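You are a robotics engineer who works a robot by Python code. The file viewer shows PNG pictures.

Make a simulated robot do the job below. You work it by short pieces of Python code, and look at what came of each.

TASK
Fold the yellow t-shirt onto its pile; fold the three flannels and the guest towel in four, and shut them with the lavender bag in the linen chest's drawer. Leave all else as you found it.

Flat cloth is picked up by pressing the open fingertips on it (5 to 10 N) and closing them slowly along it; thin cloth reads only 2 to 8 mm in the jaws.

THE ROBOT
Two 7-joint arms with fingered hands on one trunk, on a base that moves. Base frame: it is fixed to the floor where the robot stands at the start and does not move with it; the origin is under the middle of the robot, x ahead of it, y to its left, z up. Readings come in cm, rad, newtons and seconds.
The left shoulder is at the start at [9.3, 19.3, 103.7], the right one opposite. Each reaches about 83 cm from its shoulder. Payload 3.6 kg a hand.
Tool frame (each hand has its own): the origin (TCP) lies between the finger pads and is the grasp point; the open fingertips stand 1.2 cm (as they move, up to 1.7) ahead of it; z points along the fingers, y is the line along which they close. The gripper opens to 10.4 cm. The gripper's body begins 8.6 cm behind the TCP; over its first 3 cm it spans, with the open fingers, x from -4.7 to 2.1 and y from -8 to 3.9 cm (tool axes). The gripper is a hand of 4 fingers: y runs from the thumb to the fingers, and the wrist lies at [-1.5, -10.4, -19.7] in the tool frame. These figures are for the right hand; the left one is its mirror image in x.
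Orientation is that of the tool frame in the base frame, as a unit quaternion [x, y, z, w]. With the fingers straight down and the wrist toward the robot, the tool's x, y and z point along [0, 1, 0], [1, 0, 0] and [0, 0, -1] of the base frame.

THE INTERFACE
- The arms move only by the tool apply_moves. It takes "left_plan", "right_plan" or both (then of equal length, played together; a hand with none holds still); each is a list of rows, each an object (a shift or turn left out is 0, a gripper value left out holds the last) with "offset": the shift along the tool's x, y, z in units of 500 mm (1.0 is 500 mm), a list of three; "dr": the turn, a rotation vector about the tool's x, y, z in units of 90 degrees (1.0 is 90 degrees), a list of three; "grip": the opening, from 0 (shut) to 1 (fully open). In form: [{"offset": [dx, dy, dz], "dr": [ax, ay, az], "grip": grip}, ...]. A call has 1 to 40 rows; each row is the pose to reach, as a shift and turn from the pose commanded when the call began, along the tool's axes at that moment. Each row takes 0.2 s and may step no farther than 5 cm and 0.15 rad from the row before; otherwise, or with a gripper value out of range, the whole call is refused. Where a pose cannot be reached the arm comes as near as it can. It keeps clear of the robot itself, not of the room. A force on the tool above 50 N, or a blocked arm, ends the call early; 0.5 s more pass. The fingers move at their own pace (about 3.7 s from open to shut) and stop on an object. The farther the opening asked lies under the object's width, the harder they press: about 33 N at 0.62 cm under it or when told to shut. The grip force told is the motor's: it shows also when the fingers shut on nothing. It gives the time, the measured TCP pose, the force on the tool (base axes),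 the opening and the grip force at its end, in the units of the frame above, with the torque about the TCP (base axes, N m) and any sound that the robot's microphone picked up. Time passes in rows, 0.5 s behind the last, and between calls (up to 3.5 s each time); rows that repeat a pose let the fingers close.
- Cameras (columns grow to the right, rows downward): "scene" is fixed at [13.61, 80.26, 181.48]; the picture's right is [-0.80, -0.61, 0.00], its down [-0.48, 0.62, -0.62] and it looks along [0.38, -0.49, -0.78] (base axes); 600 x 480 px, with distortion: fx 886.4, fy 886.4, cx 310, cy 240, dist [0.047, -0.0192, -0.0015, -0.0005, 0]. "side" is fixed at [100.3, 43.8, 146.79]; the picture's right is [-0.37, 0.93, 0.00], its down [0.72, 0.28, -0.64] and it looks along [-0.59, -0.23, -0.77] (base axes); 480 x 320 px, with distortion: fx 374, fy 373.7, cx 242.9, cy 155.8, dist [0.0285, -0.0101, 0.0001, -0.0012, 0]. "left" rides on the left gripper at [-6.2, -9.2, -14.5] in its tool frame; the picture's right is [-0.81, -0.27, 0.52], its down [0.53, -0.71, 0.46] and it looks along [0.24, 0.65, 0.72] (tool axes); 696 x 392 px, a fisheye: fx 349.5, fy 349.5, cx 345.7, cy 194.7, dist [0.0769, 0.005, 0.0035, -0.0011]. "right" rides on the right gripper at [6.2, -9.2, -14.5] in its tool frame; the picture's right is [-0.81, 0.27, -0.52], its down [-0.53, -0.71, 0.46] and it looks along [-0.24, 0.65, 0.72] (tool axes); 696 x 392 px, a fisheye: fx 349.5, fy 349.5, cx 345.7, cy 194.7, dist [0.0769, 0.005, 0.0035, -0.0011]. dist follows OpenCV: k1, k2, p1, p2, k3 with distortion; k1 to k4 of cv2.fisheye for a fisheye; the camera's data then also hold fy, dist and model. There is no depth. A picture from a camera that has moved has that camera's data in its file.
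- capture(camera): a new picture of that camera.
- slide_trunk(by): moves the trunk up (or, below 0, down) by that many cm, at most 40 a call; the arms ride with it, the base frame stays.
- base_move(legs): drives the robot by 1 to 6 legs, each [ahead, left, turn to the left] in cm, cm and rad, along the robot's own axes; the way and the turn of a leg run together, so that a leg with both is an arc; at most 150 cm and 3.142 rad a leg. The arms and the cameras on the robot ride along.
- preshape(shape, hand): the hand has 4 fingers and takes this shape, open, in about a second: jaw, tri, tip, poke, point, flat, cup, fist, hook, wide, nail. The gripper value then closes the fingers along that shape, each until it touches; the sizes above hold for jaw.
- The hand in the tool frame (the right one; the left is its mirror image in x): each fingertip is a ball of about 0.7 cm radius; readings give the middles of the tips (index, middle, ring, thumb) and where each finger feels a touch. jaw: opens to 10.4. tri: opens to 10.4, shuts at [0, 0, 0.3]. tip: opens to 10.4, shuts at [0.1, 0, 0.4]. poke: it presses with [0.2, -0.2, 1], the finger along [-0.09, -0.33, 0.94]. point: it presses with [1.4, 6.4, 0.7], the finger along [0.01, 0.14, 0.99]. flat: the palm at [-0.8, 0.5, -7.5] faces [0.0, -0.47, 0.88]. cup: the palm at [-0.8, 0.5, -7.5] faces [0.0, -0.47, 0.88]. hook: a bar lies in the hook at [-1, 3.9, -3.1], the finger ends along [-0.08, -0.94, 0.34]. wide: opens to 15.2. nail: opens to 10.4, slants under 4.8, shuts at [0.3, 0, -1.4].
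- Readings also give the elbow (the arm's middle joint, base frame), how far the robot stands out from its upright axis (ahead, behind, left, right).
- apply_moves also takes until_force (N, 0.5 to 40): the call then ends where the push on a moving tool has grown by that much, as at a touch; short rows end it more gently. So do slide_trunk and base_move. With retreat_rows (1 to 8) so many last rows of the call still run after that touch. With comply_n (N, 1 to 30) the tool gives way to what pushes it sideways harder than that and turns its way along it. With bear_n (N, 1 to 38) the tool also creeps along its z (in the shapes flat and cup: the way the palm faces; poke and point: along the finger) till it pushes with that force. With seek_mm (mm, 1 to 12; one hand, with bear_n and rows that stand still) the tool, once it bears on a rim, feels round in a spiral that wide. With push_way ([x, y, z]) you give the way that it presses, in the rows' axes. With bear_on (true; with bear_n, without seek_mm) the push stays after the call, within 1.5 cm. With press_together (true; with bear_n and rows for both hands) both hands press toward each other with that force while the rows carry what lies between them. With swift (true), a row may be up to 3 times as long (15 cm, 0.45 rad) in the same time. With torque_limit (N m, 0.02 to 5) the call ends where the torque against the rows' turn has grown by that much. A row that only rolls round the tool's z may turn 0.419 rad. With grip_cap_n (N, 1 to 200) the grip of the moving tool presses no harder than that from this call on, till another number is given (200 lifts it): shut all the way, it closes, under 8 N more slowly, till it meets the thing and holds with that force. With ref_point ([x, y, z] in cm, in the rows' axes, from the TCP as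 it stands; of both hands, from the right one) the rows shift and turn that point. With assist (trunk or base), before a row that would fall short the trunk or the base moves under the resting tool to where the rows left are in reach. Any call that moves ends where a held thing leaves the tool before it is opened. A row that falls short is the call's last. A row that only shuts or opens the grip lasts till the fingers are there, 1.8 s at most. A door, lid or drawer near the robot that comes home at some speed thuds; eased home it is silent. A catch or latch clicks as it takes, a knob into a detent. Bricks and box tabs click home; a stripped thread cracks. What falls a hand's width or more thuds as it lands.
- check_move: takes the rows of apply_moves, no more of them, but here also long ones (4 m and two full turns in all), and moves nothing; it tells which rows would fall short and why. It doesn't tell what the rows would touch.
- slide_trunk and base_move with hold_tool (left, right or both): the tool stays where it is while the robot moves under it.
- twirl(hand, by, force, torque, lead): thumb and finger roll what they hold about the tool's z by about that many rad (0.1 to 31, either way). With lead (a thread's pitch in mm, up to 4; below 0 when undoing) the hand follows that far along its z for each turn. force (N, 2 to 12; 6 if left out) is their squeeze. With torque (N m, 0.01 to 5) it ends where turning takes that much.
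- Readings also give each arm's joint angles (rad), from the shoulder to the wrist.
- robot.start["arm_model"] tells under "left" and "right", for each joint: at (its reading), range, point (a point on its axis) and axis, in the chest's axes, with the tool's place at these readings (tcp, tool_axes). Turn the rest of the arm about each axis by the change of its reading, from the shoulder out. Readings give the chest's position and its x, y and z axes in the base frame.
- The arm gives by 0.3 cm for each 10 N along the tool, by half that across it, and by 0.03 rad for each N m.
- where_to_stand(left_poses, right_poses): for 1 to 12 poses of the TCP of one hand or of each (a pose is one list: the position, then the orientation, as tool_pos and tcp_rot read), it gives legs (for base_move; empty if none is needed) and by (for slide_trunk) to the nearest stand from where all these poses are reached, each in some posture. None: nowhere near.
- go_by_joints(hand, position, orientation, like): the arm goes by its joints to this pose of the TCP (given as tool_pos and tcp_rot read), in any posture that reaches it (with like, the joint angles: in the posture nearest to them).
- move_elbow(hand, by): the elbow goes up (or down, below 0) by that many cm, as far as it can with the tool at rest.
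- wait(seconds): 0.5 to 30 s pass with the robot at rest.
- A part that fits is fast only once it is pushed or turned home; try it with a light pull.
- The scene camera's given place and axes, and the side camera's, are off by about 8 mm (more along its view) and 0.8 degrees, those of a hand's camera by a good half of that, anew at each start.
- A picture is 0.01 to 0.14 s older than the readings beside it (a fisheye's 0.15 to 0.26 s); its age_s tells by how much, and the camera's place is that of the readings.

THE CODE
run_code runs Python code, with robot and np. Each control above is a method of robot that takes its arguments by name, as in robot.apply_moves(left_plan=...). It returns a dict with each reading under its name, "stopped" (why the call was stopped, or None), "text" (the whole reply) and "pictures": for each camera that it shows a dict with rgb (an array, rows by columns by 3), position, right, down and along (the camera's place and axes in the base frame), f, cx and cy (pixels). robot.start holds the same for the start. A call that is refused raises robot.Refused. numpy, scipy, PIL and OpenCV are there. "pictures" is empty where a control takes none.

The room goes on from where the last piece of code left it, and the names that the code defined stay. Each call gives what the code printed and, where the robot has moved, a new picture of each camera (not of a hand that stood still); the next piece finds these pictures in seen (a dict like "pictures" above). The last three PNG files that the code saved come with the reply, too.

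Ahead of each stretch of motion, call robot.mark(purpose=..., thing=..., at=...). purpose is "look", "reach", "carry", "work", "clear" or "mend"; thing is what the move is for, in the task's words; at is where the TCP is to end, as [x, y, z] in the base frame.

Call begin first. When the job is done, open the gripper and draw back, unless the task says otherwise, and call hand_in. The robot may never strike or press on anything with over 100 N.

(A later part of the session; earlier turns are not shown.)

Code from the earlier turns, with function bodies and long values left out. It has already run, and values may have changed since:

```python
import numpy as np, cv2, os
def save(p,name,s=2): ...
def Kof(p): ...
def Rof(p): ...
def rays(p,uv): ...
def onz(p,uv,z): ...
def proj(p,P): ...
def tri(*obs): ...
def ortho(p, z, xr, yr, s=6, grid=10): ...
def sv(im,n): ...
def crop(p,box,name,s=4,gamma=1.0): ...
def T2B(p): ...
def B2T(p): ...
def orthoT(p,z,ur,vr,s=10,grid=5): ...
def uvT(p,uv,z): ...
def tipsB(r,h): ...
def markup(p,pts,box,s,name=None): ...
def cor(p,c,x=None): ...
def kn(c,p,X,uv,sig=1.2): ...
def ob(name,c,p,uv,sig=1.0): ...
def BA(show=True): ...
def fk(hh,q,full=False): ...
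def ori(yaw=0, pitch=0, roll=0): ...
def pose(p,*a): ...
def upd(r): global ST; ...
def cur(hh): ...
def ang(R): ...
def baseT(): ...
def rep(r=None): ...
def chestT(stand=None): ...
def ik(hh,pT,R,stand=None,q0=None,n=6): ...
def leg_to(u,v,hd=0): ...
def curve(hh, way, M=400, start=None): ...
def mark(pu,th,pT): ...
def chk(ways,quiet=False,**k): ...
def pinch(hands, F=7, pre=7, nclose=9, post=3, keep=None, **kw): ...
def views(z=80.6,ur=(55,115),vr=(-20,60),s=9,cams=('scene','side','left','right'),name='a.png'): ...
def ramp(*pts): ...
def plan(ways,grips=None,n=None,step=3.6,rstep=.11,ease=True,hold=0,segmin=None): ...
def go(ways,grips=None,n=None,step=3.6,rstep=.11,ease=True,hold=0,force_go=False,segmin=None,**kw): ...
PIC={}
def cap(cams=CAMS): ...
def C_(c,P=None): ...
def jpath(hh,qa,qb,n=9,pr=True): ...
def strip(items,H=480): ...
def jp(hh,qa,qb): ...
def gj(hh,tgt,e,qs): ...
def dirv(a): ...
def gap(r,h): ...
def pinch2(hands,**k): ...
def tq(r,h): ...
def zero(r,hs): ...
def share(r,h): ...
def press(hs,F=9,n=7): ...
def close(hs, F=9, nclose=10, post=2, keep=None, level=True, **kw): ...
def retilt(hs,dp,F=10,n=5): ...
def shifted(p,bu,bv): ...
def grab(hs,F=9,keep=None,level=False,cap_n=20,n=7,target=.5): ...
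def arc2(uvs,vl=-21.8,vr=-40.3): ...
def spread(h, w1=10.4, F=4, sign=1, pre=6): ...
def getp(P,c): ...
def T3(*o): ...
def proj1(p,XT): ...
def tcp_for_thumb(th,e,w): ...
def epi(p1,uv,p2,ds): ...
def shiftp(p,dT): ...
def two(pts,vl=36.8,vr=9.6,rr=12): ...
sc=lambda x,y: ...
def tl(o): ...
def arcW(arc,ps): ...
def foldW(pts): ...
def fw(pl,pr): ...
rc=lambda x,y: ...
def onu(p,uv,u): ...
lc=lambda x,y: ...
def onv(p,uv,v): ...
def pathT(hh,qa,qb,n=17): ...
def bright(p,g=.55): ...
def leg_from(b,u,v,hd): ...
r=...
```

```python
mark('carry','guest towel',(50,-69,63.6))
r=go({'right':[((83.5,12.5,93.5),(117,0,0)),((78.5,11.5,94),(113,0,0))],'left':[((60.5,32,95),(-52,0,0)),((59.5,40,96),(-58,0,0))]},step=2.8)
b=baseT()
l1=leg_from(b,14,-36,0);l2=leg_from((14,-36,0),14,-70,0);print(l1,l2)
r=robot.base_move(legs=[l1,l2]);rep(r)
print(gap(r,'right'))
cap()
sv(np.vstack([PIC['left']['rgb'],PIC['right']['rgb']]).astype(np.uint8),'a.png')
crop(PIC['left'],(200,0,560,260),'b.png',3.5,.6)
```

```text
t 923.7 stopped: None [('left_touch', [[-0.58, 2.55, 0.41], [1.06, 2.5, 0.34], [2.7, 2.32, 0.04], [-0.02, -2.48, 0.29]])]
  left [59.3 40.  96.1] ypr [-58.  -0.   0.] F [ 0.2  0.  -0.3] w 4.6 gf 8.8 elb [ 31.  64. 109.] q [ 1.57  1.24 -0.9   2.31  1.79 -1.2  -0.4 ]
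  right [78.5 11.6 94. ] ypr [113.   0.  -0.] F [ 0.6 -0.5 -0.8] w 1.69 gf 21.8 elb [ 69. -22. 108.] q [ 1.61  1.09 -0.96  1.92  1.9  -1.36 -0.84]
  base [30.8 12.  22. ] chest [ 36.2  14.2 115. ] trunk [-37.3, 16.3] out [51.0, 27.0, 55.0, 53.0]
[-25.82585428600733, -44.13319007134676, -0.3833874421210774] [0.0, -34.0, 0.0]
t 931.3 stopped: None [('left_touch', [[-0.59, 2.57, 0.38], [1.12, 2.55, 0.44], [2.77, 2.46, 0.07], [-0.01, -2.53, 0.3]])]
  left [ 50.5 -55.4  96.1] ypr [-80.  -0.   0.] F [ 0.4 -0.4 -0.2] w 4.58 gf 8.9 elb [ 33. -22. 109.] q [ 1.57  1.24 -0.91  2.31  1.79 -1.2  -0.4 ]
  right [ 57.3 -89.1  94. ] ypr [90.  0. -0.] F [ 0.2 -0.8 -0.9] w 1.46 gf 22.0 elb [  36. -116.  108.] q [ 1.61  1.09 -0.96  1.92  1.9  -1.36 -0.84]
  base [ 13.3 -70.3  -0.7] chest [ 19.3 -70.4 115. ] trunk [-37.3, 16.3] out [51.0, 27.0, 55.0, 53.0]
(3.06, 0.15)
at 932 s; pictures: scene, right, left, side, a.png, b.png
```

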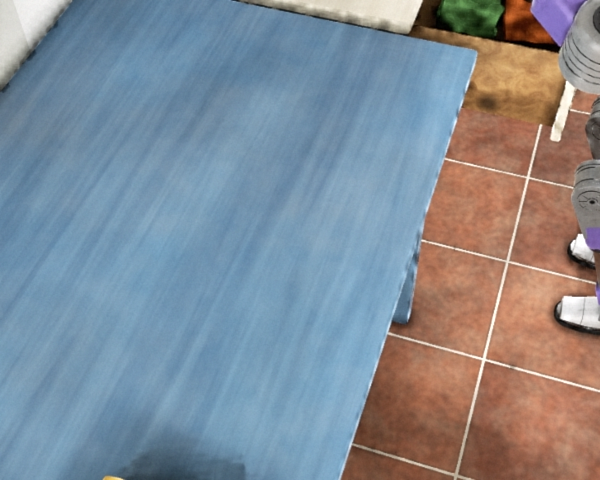

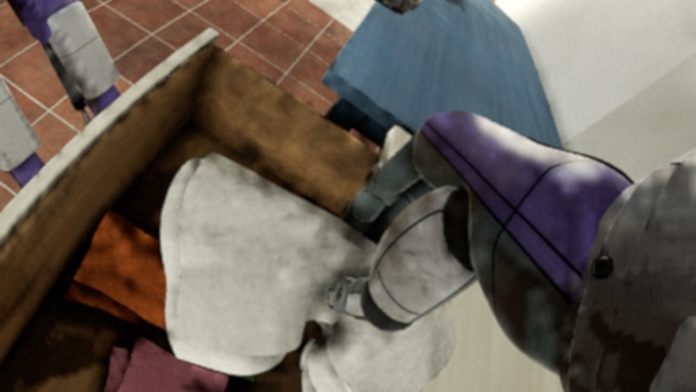

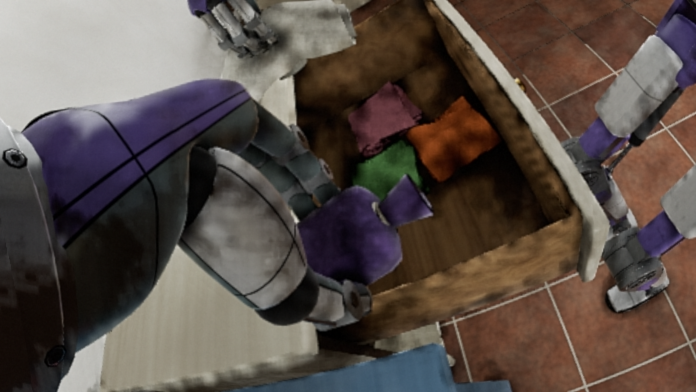

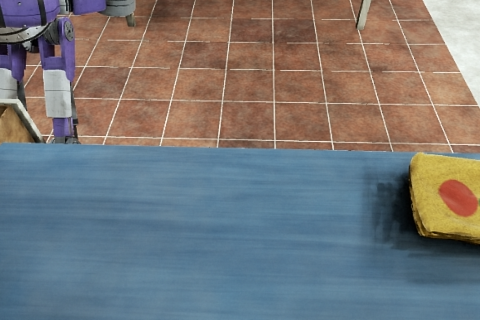

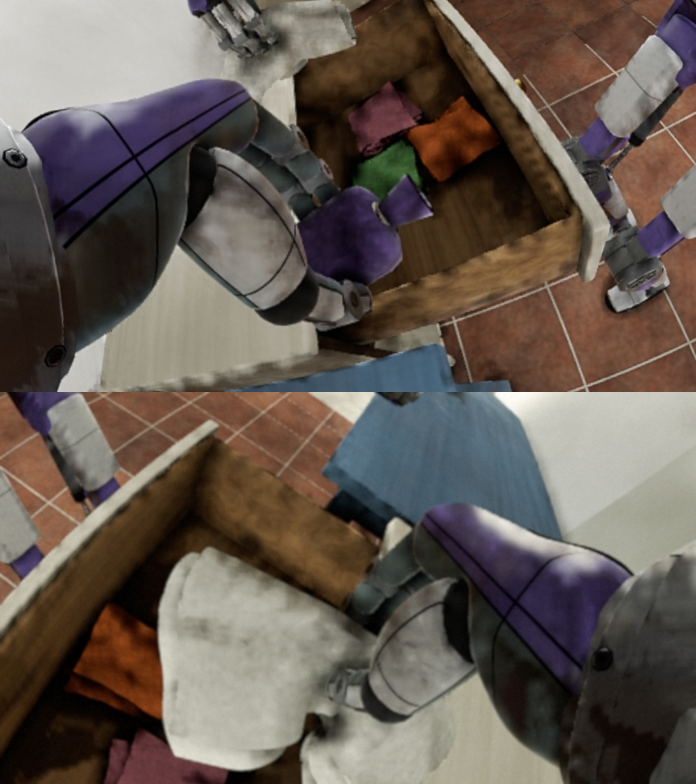

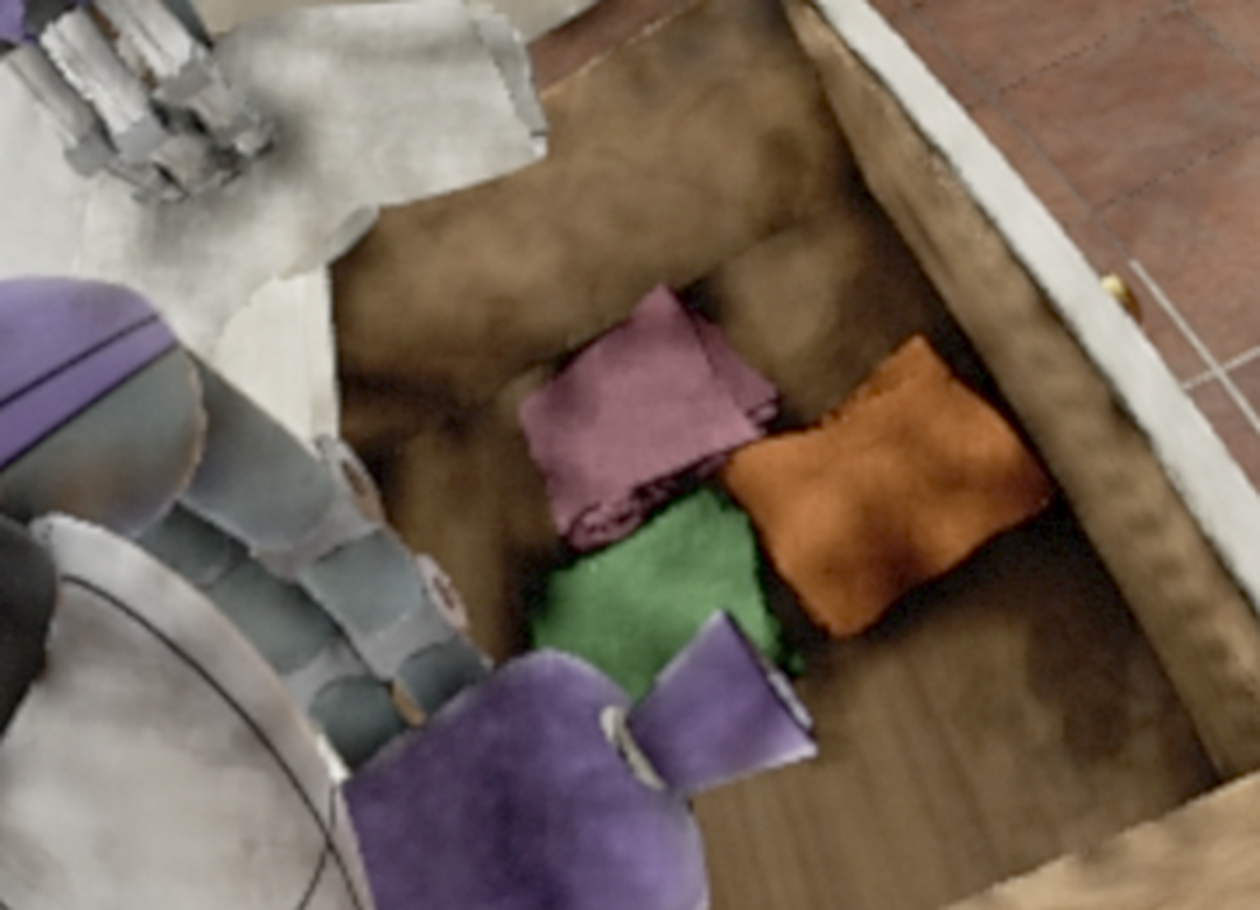

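```python
r=go({'right':[((51,-81,88),(90,0,0)),((49.5,-75,77),(90,0,0)),((49.7,-74.3,70.4),(90,0,0)),((50,-71.6,68.1),(90,0,0)),((50,-68.3,67.2),(90,0,0))]},step=3.0,segmin=[3,4,2.5,2.5,2.5])
print(gap(r,'right'))
cap()
crop(PIC['left'],(330,60,600,330),'a.png',4,.7)
crop(PIC['right'],(60,60,520,392),'b.png',3,.7)
```

```text
t 936.8 stopped: None [('left_touch', [[-0.58, 2.6, 0.48], [1.13, 2.49, 0.42], [2.68, 2.37, 0.0], [0.02, -2.35, 0.33]])]
  left [ 50.5 -55.3  96.1] ypr [-80.  -0.   0.] F [ 0.4 -0.3 -0.2] w 4.58 gf 8.9 elb [ 33. -22. 109.] q [ 1.57  1.24 -0.9   2.31  1.79 -1.2  -0.4 ]
  right [ 50.  -68.2  67.2] ypr [90.  0. -0.] F [ 0.3 -0.6 -0.7] w 1.46 gf 21.8 elb [  39. -104.   93.] q [ 1.2   0.56 -1.35  1.78  1.1  -0.86 -0.53]
  base [ 13.3 -70.2  -0.7] chest [ 19.3 -70.2 115. ] trunk [-37.3, 16.3] out [44.0, 27.0, 55.0, 40.0]
(3.06, 0.15)
at 937 s; pictures: scene, right, side, a.png, b.png
```

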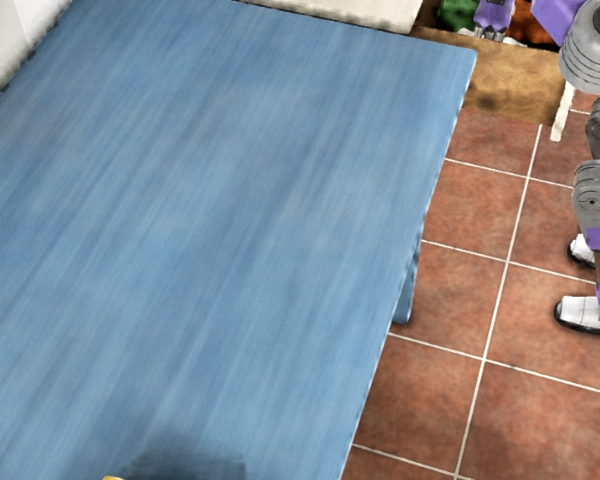

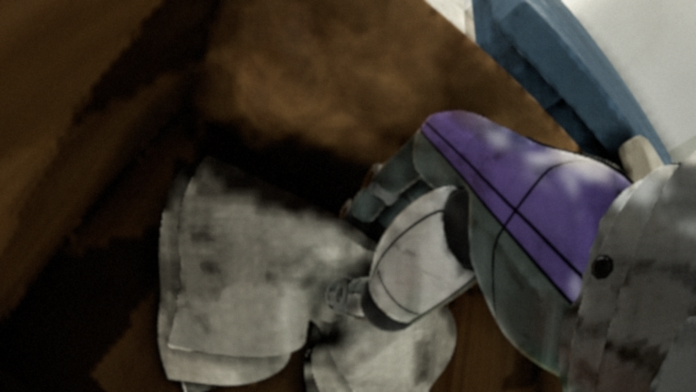

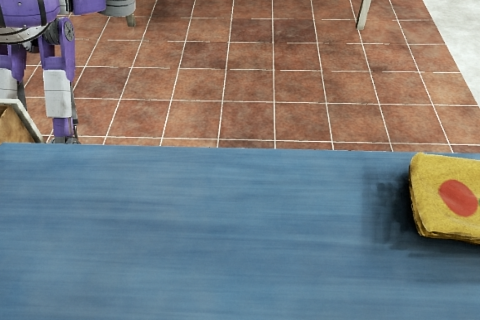

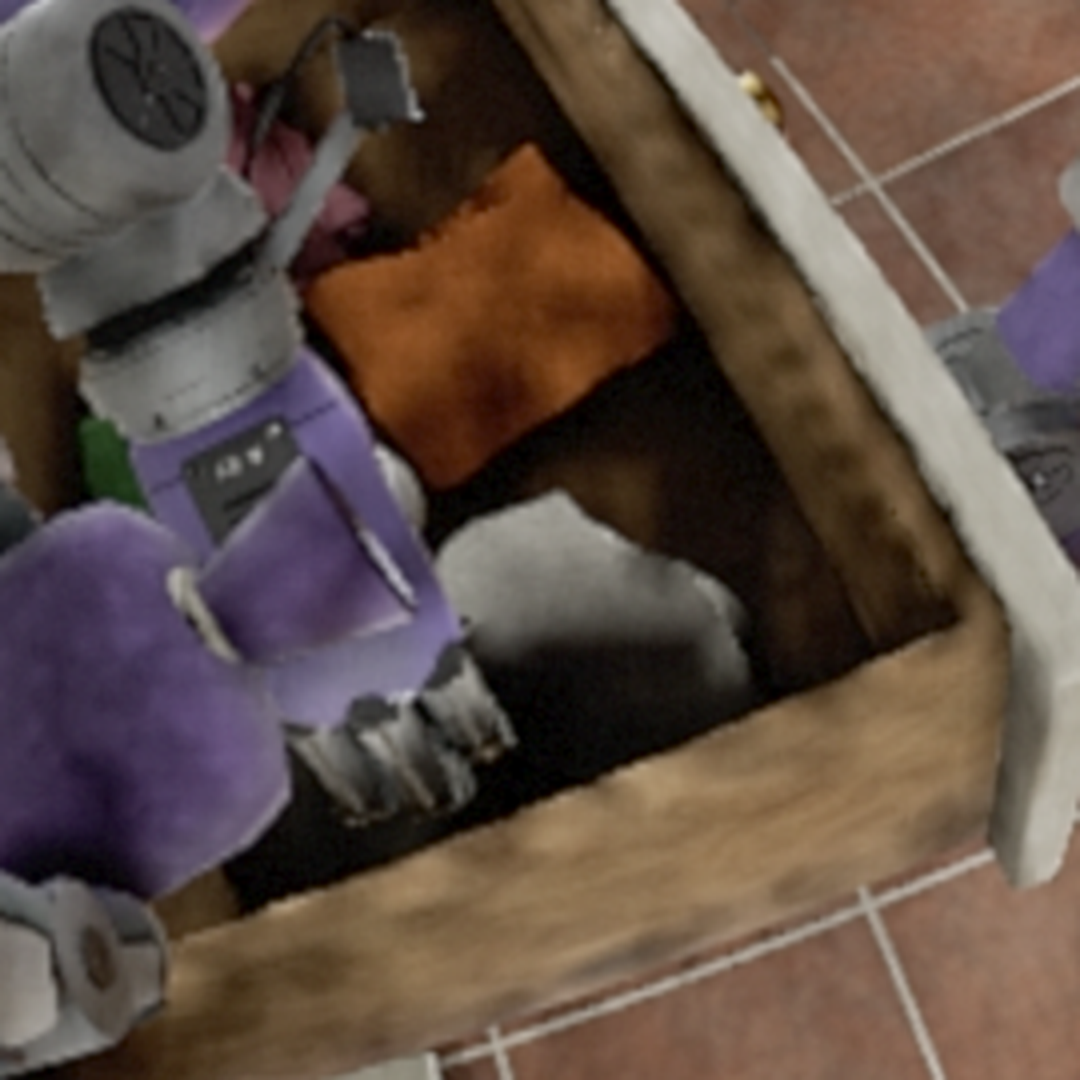

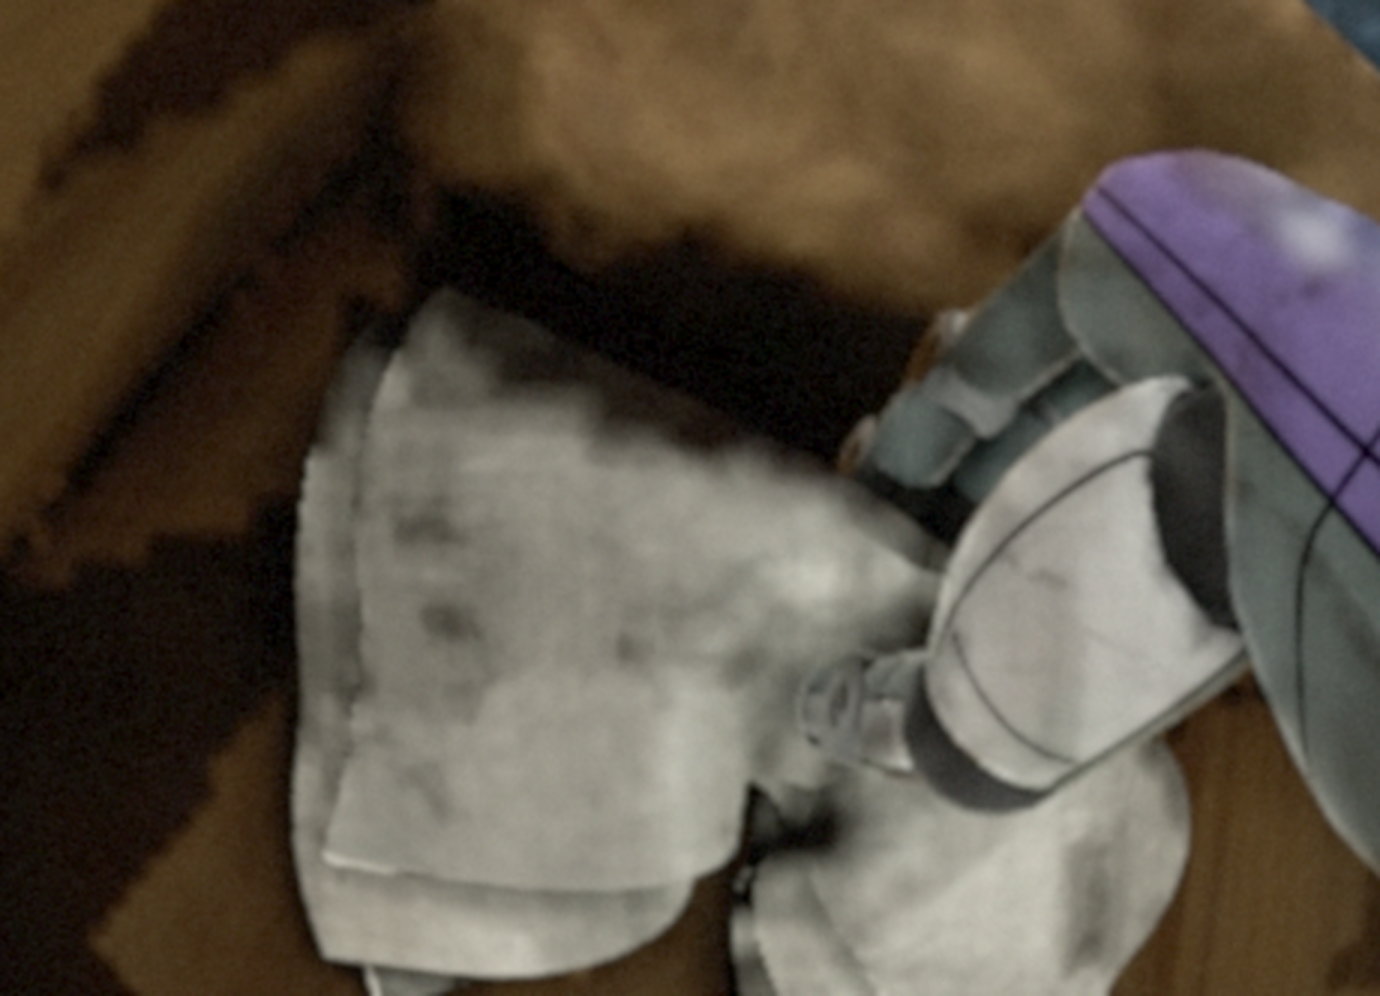

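```python
r=go({'right':[((50,-68.6,65.2),(90,0,0)),((50,-69.1,62.6),(90,0,0))]},segmin=[2.5,4],ease=False,until_force=4)
r=spread('right',7.6,F=3,sign=0,pre=1)
print(B2T(tipsB(r,'right')).round(1))
cap()
crop(PIC['left'],(330,60,600,330),'a.png',4,.6)
crop(PIC['right'],(20,60,520,392),'b.png',2.8,.7)
```

```text
t 938.9 stopped: stopped in row 6 (right hand): the force on the tool changed by as much as was asked; the commanded pose now lies on the row's line, as far along as the tool got [('left_touch', [[-0.66, 2.59, 0.37], [1.15, 2.47, 0.28], [2.66, 2.42, -0.02], [0.0, -2.47, 0.35]])]
  left [ 50.5 -55.3  96. ] ypr [-80.  -0.   0.] F [ 0.3 -0.3 -0.2] w 4.6 gf 9.6 elb [ 33. -22. 109.] q [ 1.57  1.24 -0.9   2.31  1.79 -1.2  -0.4 ]
  right [ 50.  -68.8  64.4] ypr [90.  0. -0.] F [ 0.2 -0.1  1.9] w 1.43 gf 22.0 elb [  38. -104.   92.] q [ 1.17  0.56 -1.36  1.7   1.11 -0.8  -0.61]
  base [ 13.3 -70.2  -0.7] chest [ 19.3 -70.2 115. ] trunk [-37.3, 16.3] out [44.0, 27.0, 55.0, 40.0]
t 944.0 stopped: None [('left_touch', [[-0.64, 2.64, 0.44], [1.15, 2.48, 0.29], [2.78, 2.34, 0.03], [-0.05, -2.49, 0.31]])]
  left [ 50.5 -55.3  96. ] ypr [-80.  -0.   0.] F [ 0.4 -0.3 -0.2] w 4.58 gf 8.9 elb [ 33. -22. 109.] q [ 1.57  1.24 -0.9   2.31  1.79 -1.2  -0.4 ]
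  right [ 49.9 -68.8  63.4] ypr [90.  0.  0.] F [ 0.2 -0.7  0.5] w 7.23 gf 0.1 elb [  38. -103.   92.] q [ 1.16  0.55 -1.37  1.67  1.13 -0.79 -0.64]
  base [ 13.3 -70.2  -0.7] chest [ 19.3 -70.2 115. ] trunk [-37.3, 16.3] out [44.0, 27.0, 55.0, 40.0]
[[ 49.3 -64.4  63. ]
 [ 51.  -64.4  63. ]
 [ 52.7 -64.3  63.4]
 [ 49.9 -73.4  63.1]]
at 944 s; pictures: scene, right, side, a.png, b.png
```

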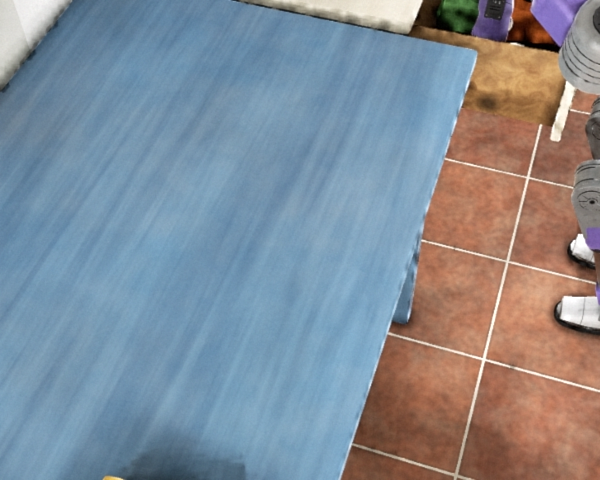

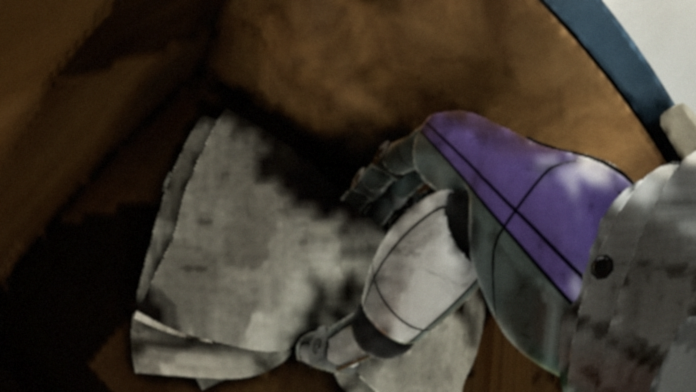

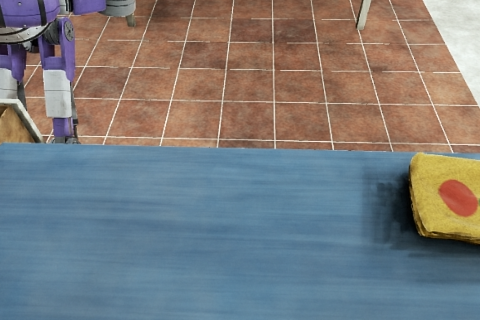

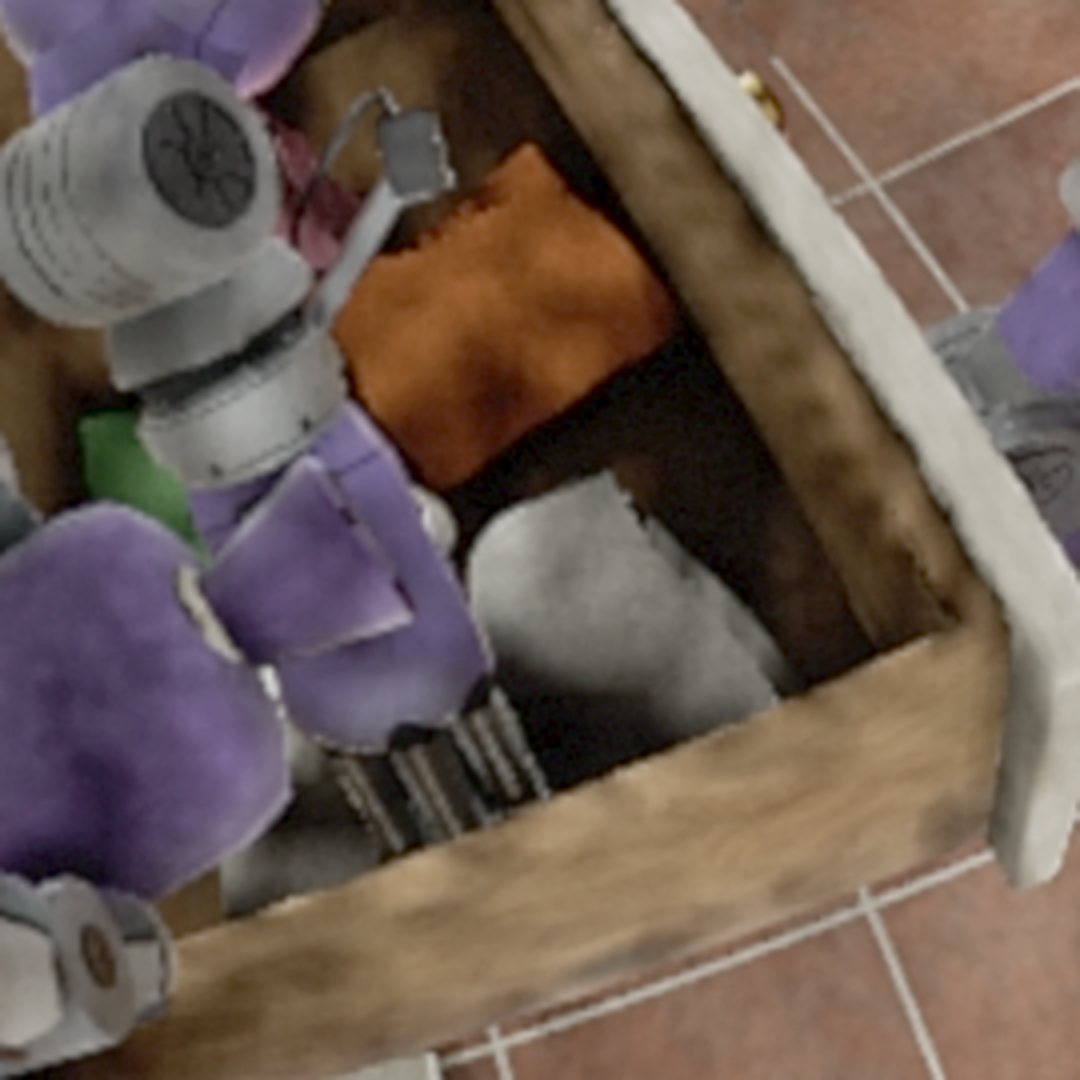

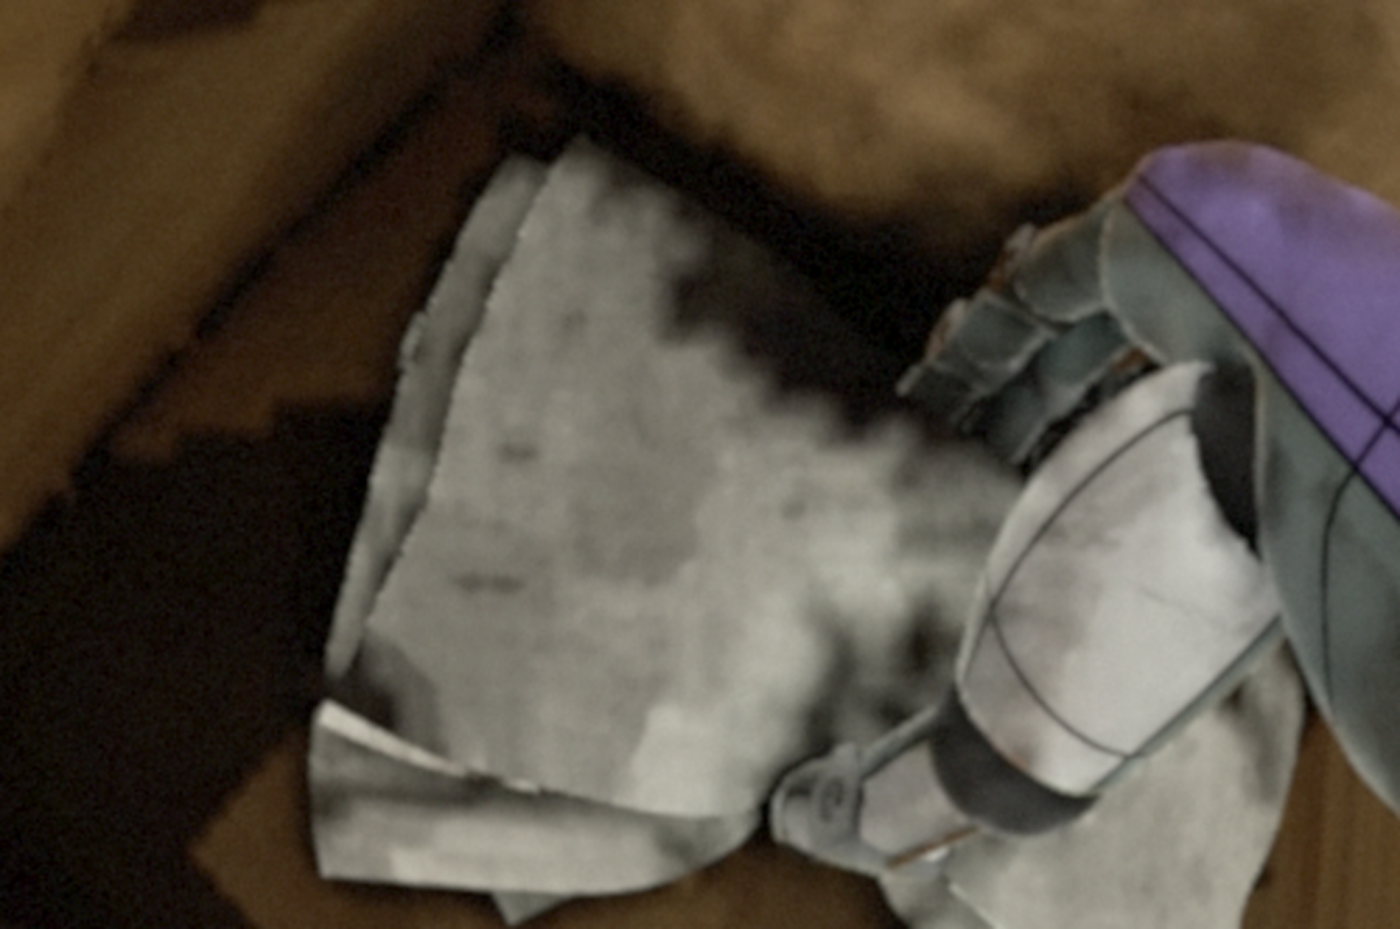

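```python
mark('clear','guest towel',(49,-76,80))
r=go({'right':[((49.9,-68.8,66),(90,0,0)),((49.5,-69.5,71),(90,0,0)),((50,-74,80),(90,0,0))]},segmin=[3,2,3],ease=False,grips={'right':7.6})
cap()
crop(PIC['left'],(330,60,600,330),'a.png',4,.6)
crop(PIC['right'],(20,60,520,392),'b.png',2.8,.6)
sv(np.hstack([orthoT(bright(C_(c)),63.2,(34,68),(-88,-56),20) for c in ('left','right')]),'c.png')
```

```text
t 946.2 stopped: None [('left_touch', [[-0.52, 2.66, 0.34], [1.07, 2.47, 0.27], [2.75, 2.39, -0.02], [0.02, -2.52, 0.29]])]
  left [ 50.5 -55.3  96. ] ypr [-80.  -0.   0.] F [ 0.3 -0.2 -0.3] w 4.58 gf 8.9 elb [ 33. -22. 109.] q [ 1.57  1.24 -0.9   2.31  1.79 -1.2  -0.4 ]
  right [ 49.9 -73.9  80. ] ypr [90. -0. -0.] F [ 0.2 -0.6 -0.4] w 7.36 gf 0.0 elb [  39. -110.   98.] q [ 1.34  0.81 -1.19  2.14  1.28 -1.07 -0.42]
  base [ 13.3 -70.2  -0.7] chest [ 19.3 -70.2 115. ] trunk [-37.3, 16.3] out [43.0, 27.0, 55.0, 47.0]
at 946 s; pictures: scene, right, side, a.png, b.png, c.png
```

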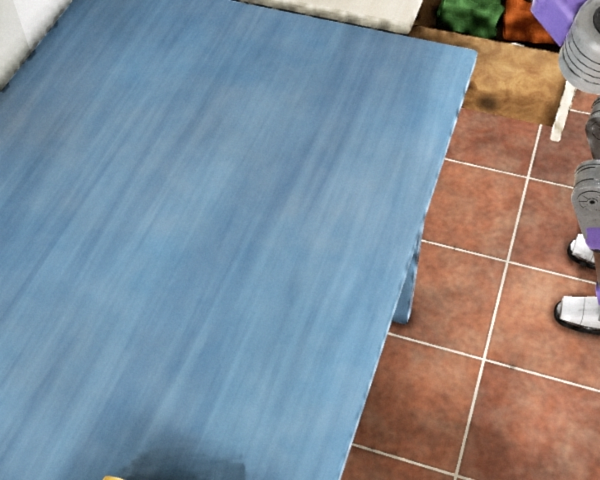

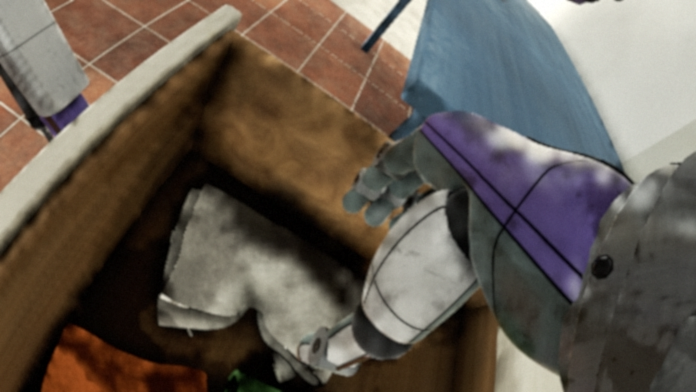

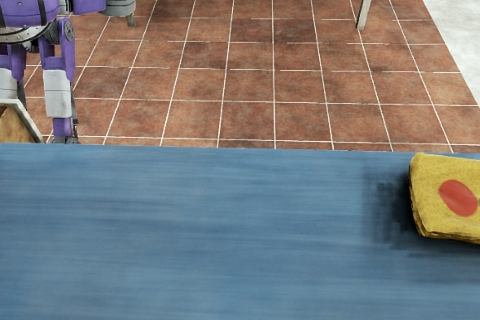

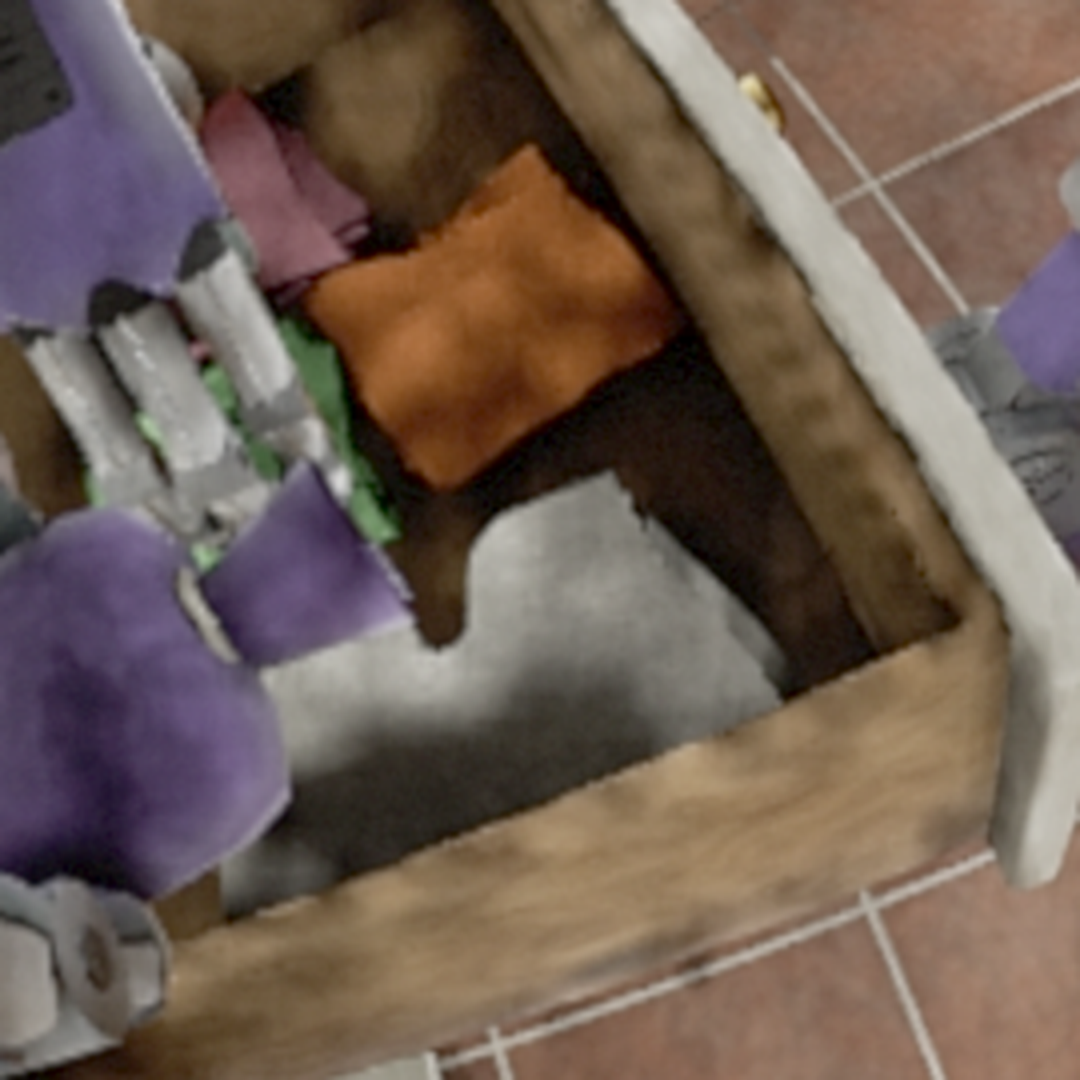

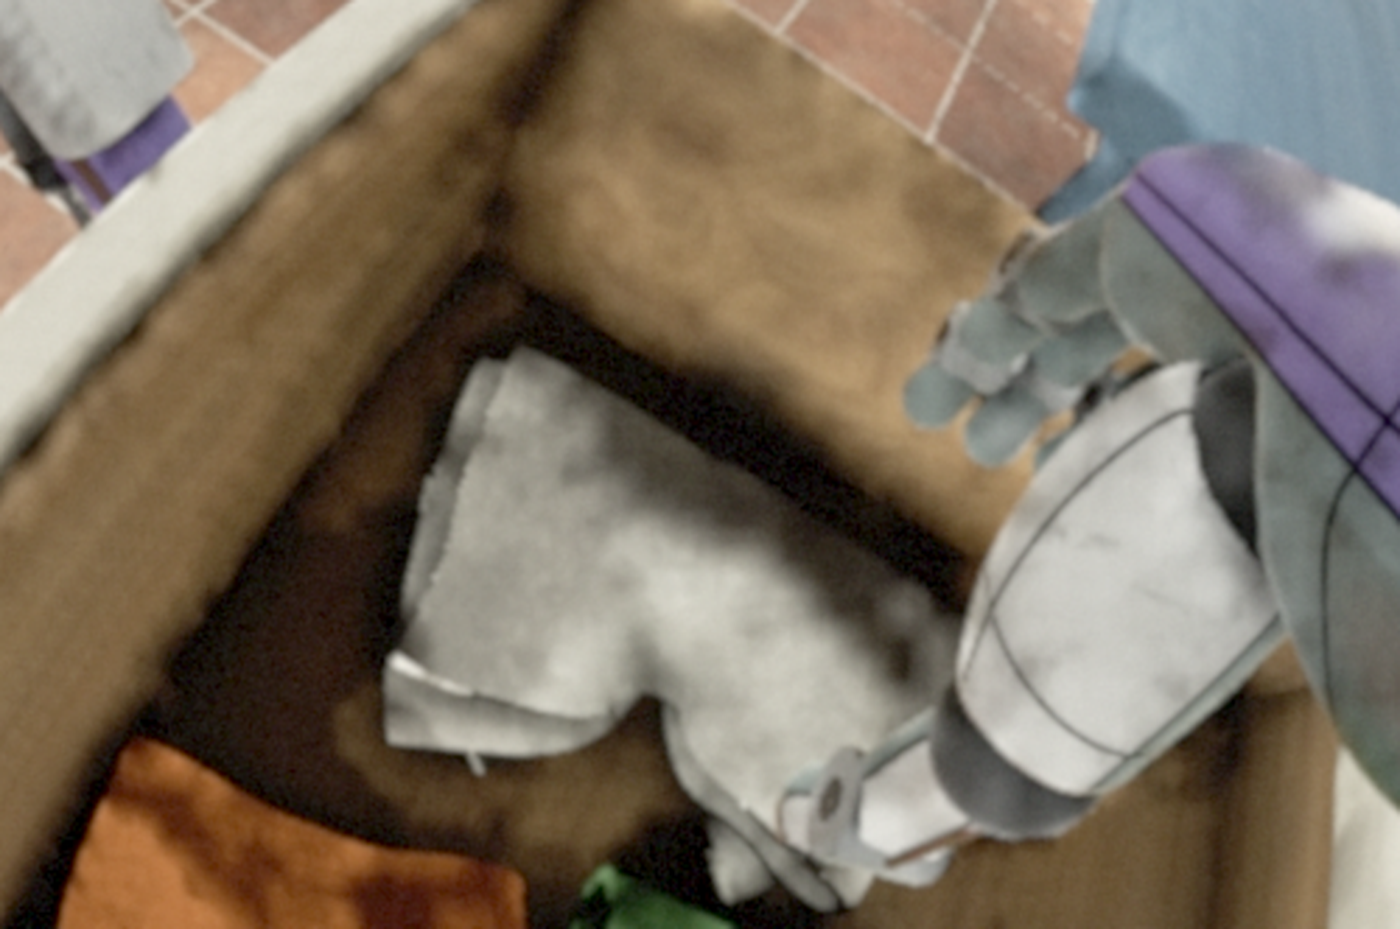

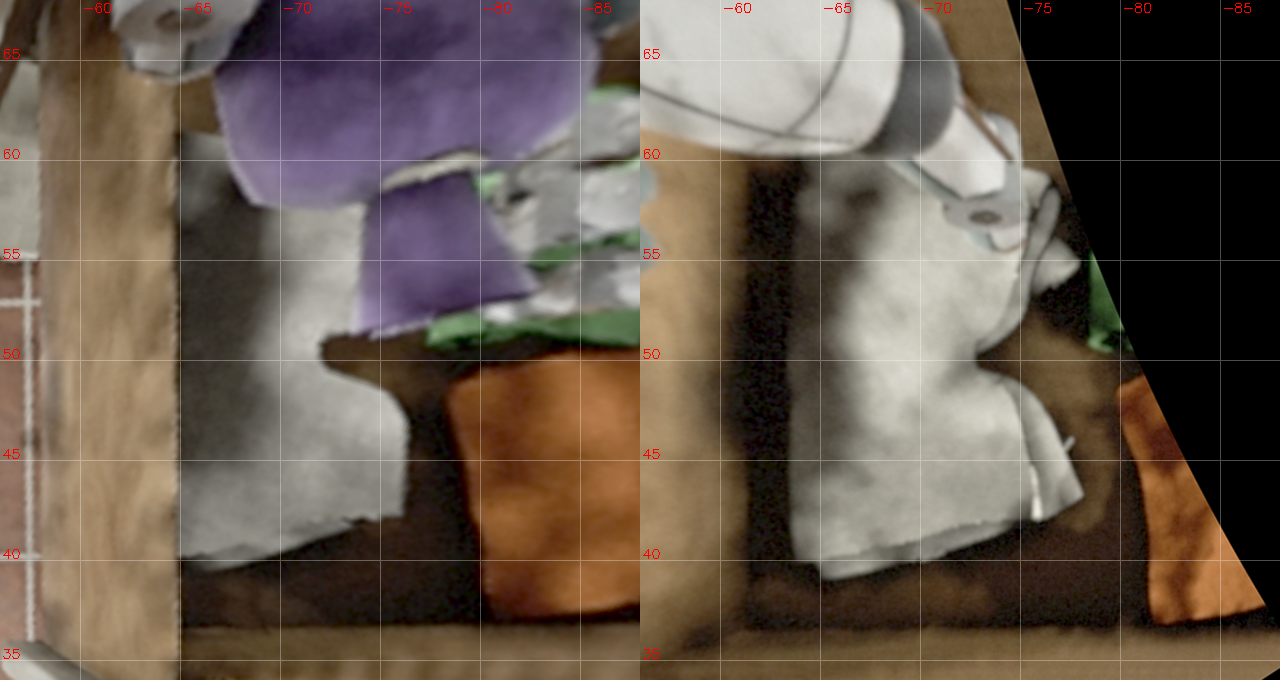

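```python
mark('mend','guest towel',(50.5,-73.3,63.3))
r=robot.preshape(shape='wide',hand='right');rep(r);print(r['right_fingertips'])
W=[((51,-75,75),(45,0,0)),((50.6,-73.3,68.5),(5,0,0))]
pl=plan({'right':W});print(robot.check_move(**pl)['text'][:300])
for row in pl['right_plan']: row['grip']=10.8/15.2
r=robot.apply_moves(**pl);rep(r);print(r['right_fingertips']);print(B2T(tipsB(r,'right')).round(1))
cap()
crop(PIC['left'],(330,60,600,330),'a.png',4,.6)
crop(PIC['right'],(60,20,560,392),'b.png',2.8,.6)
sv(np.hstack([orthoT(bright(C_(c)),63.8,(34,68),(-88,-56),20) for c in ('left','right')]),'c.png')
```

```text
t 947.1 stopped: None [('left_touch', [[-0.62, 2.6, 0.37], [1.06, 2.44, 0.33], [2.76, 2.36, -0.02], [-0.02, -2.4, 0.3]])]
  left [ 50.5 -55.3  96.1] ypr [-80.  -0.   0.] F [ 0.3 -0.3 -0.1] w 4.58 gf 9.3 elb [ 33. -22. 109.] q [ 1.57  1.24 -0.9   2.31  1.79 -1.2  -0.4 ]
  right [ 49.9 -73.9  80. ] ypr [90. -0. -0.] F [ 0.  -0.5 -0.3] w 15.05 gf 0.0 elb [  39. -110.   98.] q [ 1.34  0.8  -1.19  2.14  1.28 -1.07 -0.42]
  base [ 13.3 -70.2  -0.7] chest [ 19.3 -70.2 115. ] trunk [-37.3, 16.3] out [43.0, 27.0, 55.0, 47.0]
[[0.57, 8.26, -1.38], [-1.16, 8.18, -1.18], [-2.82, 8.26, -1.47], [-0.09, -8.26, -1.42]]
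every row is in reach
right fingertips at the last pose, as now bent (base frame): [[79.0, -49.0, 70.0], [79.7, -50.6, 69.7], [80.4, -52.1, 70.0], [64.2, -56.4, 69.9]]
t 950.7 stopped: None [('left_touch', [[-0.55, 2.63, 0.31], [1.1, 2.48, 0.3], [2.75, 2.51, -0.04], [-0.04, -2.38, 0.29]])]
  left [ 50.5 -55.3  96. ] ypr [-80.  -0.   0.] F [ 0.3 -0.3 -0.4] w 4.55 gf 8.8 elb [ 33. -22. 109.] q [ 1.57  1.24 -0.91  2.31  1.79 -1.2  -0.4 ]
  right [ 50.5 -73.3  68.5] ypr [ 5. -0. -0.] F [ 0.2 -0.7  0. ] w 10.61 gf 0.0 elb [  28. -102.   86.] q [ 0.74  0.48 -1.09  2.09 -0.15 -1.44  1.08]
  base [ 13.3 -70.2  -0.7] chest [ 19.3 -70.2 115. ] trunk [-37.3, 16.3] out [45.0, 27.0, 55.0, 38.0]
[[0.63, 5.83, 0.3], [-1.03, 6.07, 0.33], [-2.78, 6.06, -0.05], [0.01, -6.17, 0.09]]
[[ 56.3 -72.2  68.2]
 [ 56.7 -73.8  68.2]
 [ 56.8 -75.6  68.6]
 [ 44.4 -73.9  68.5]]
at 951 s; pictures: scene, right, side, a.png, b.png, c.png
```

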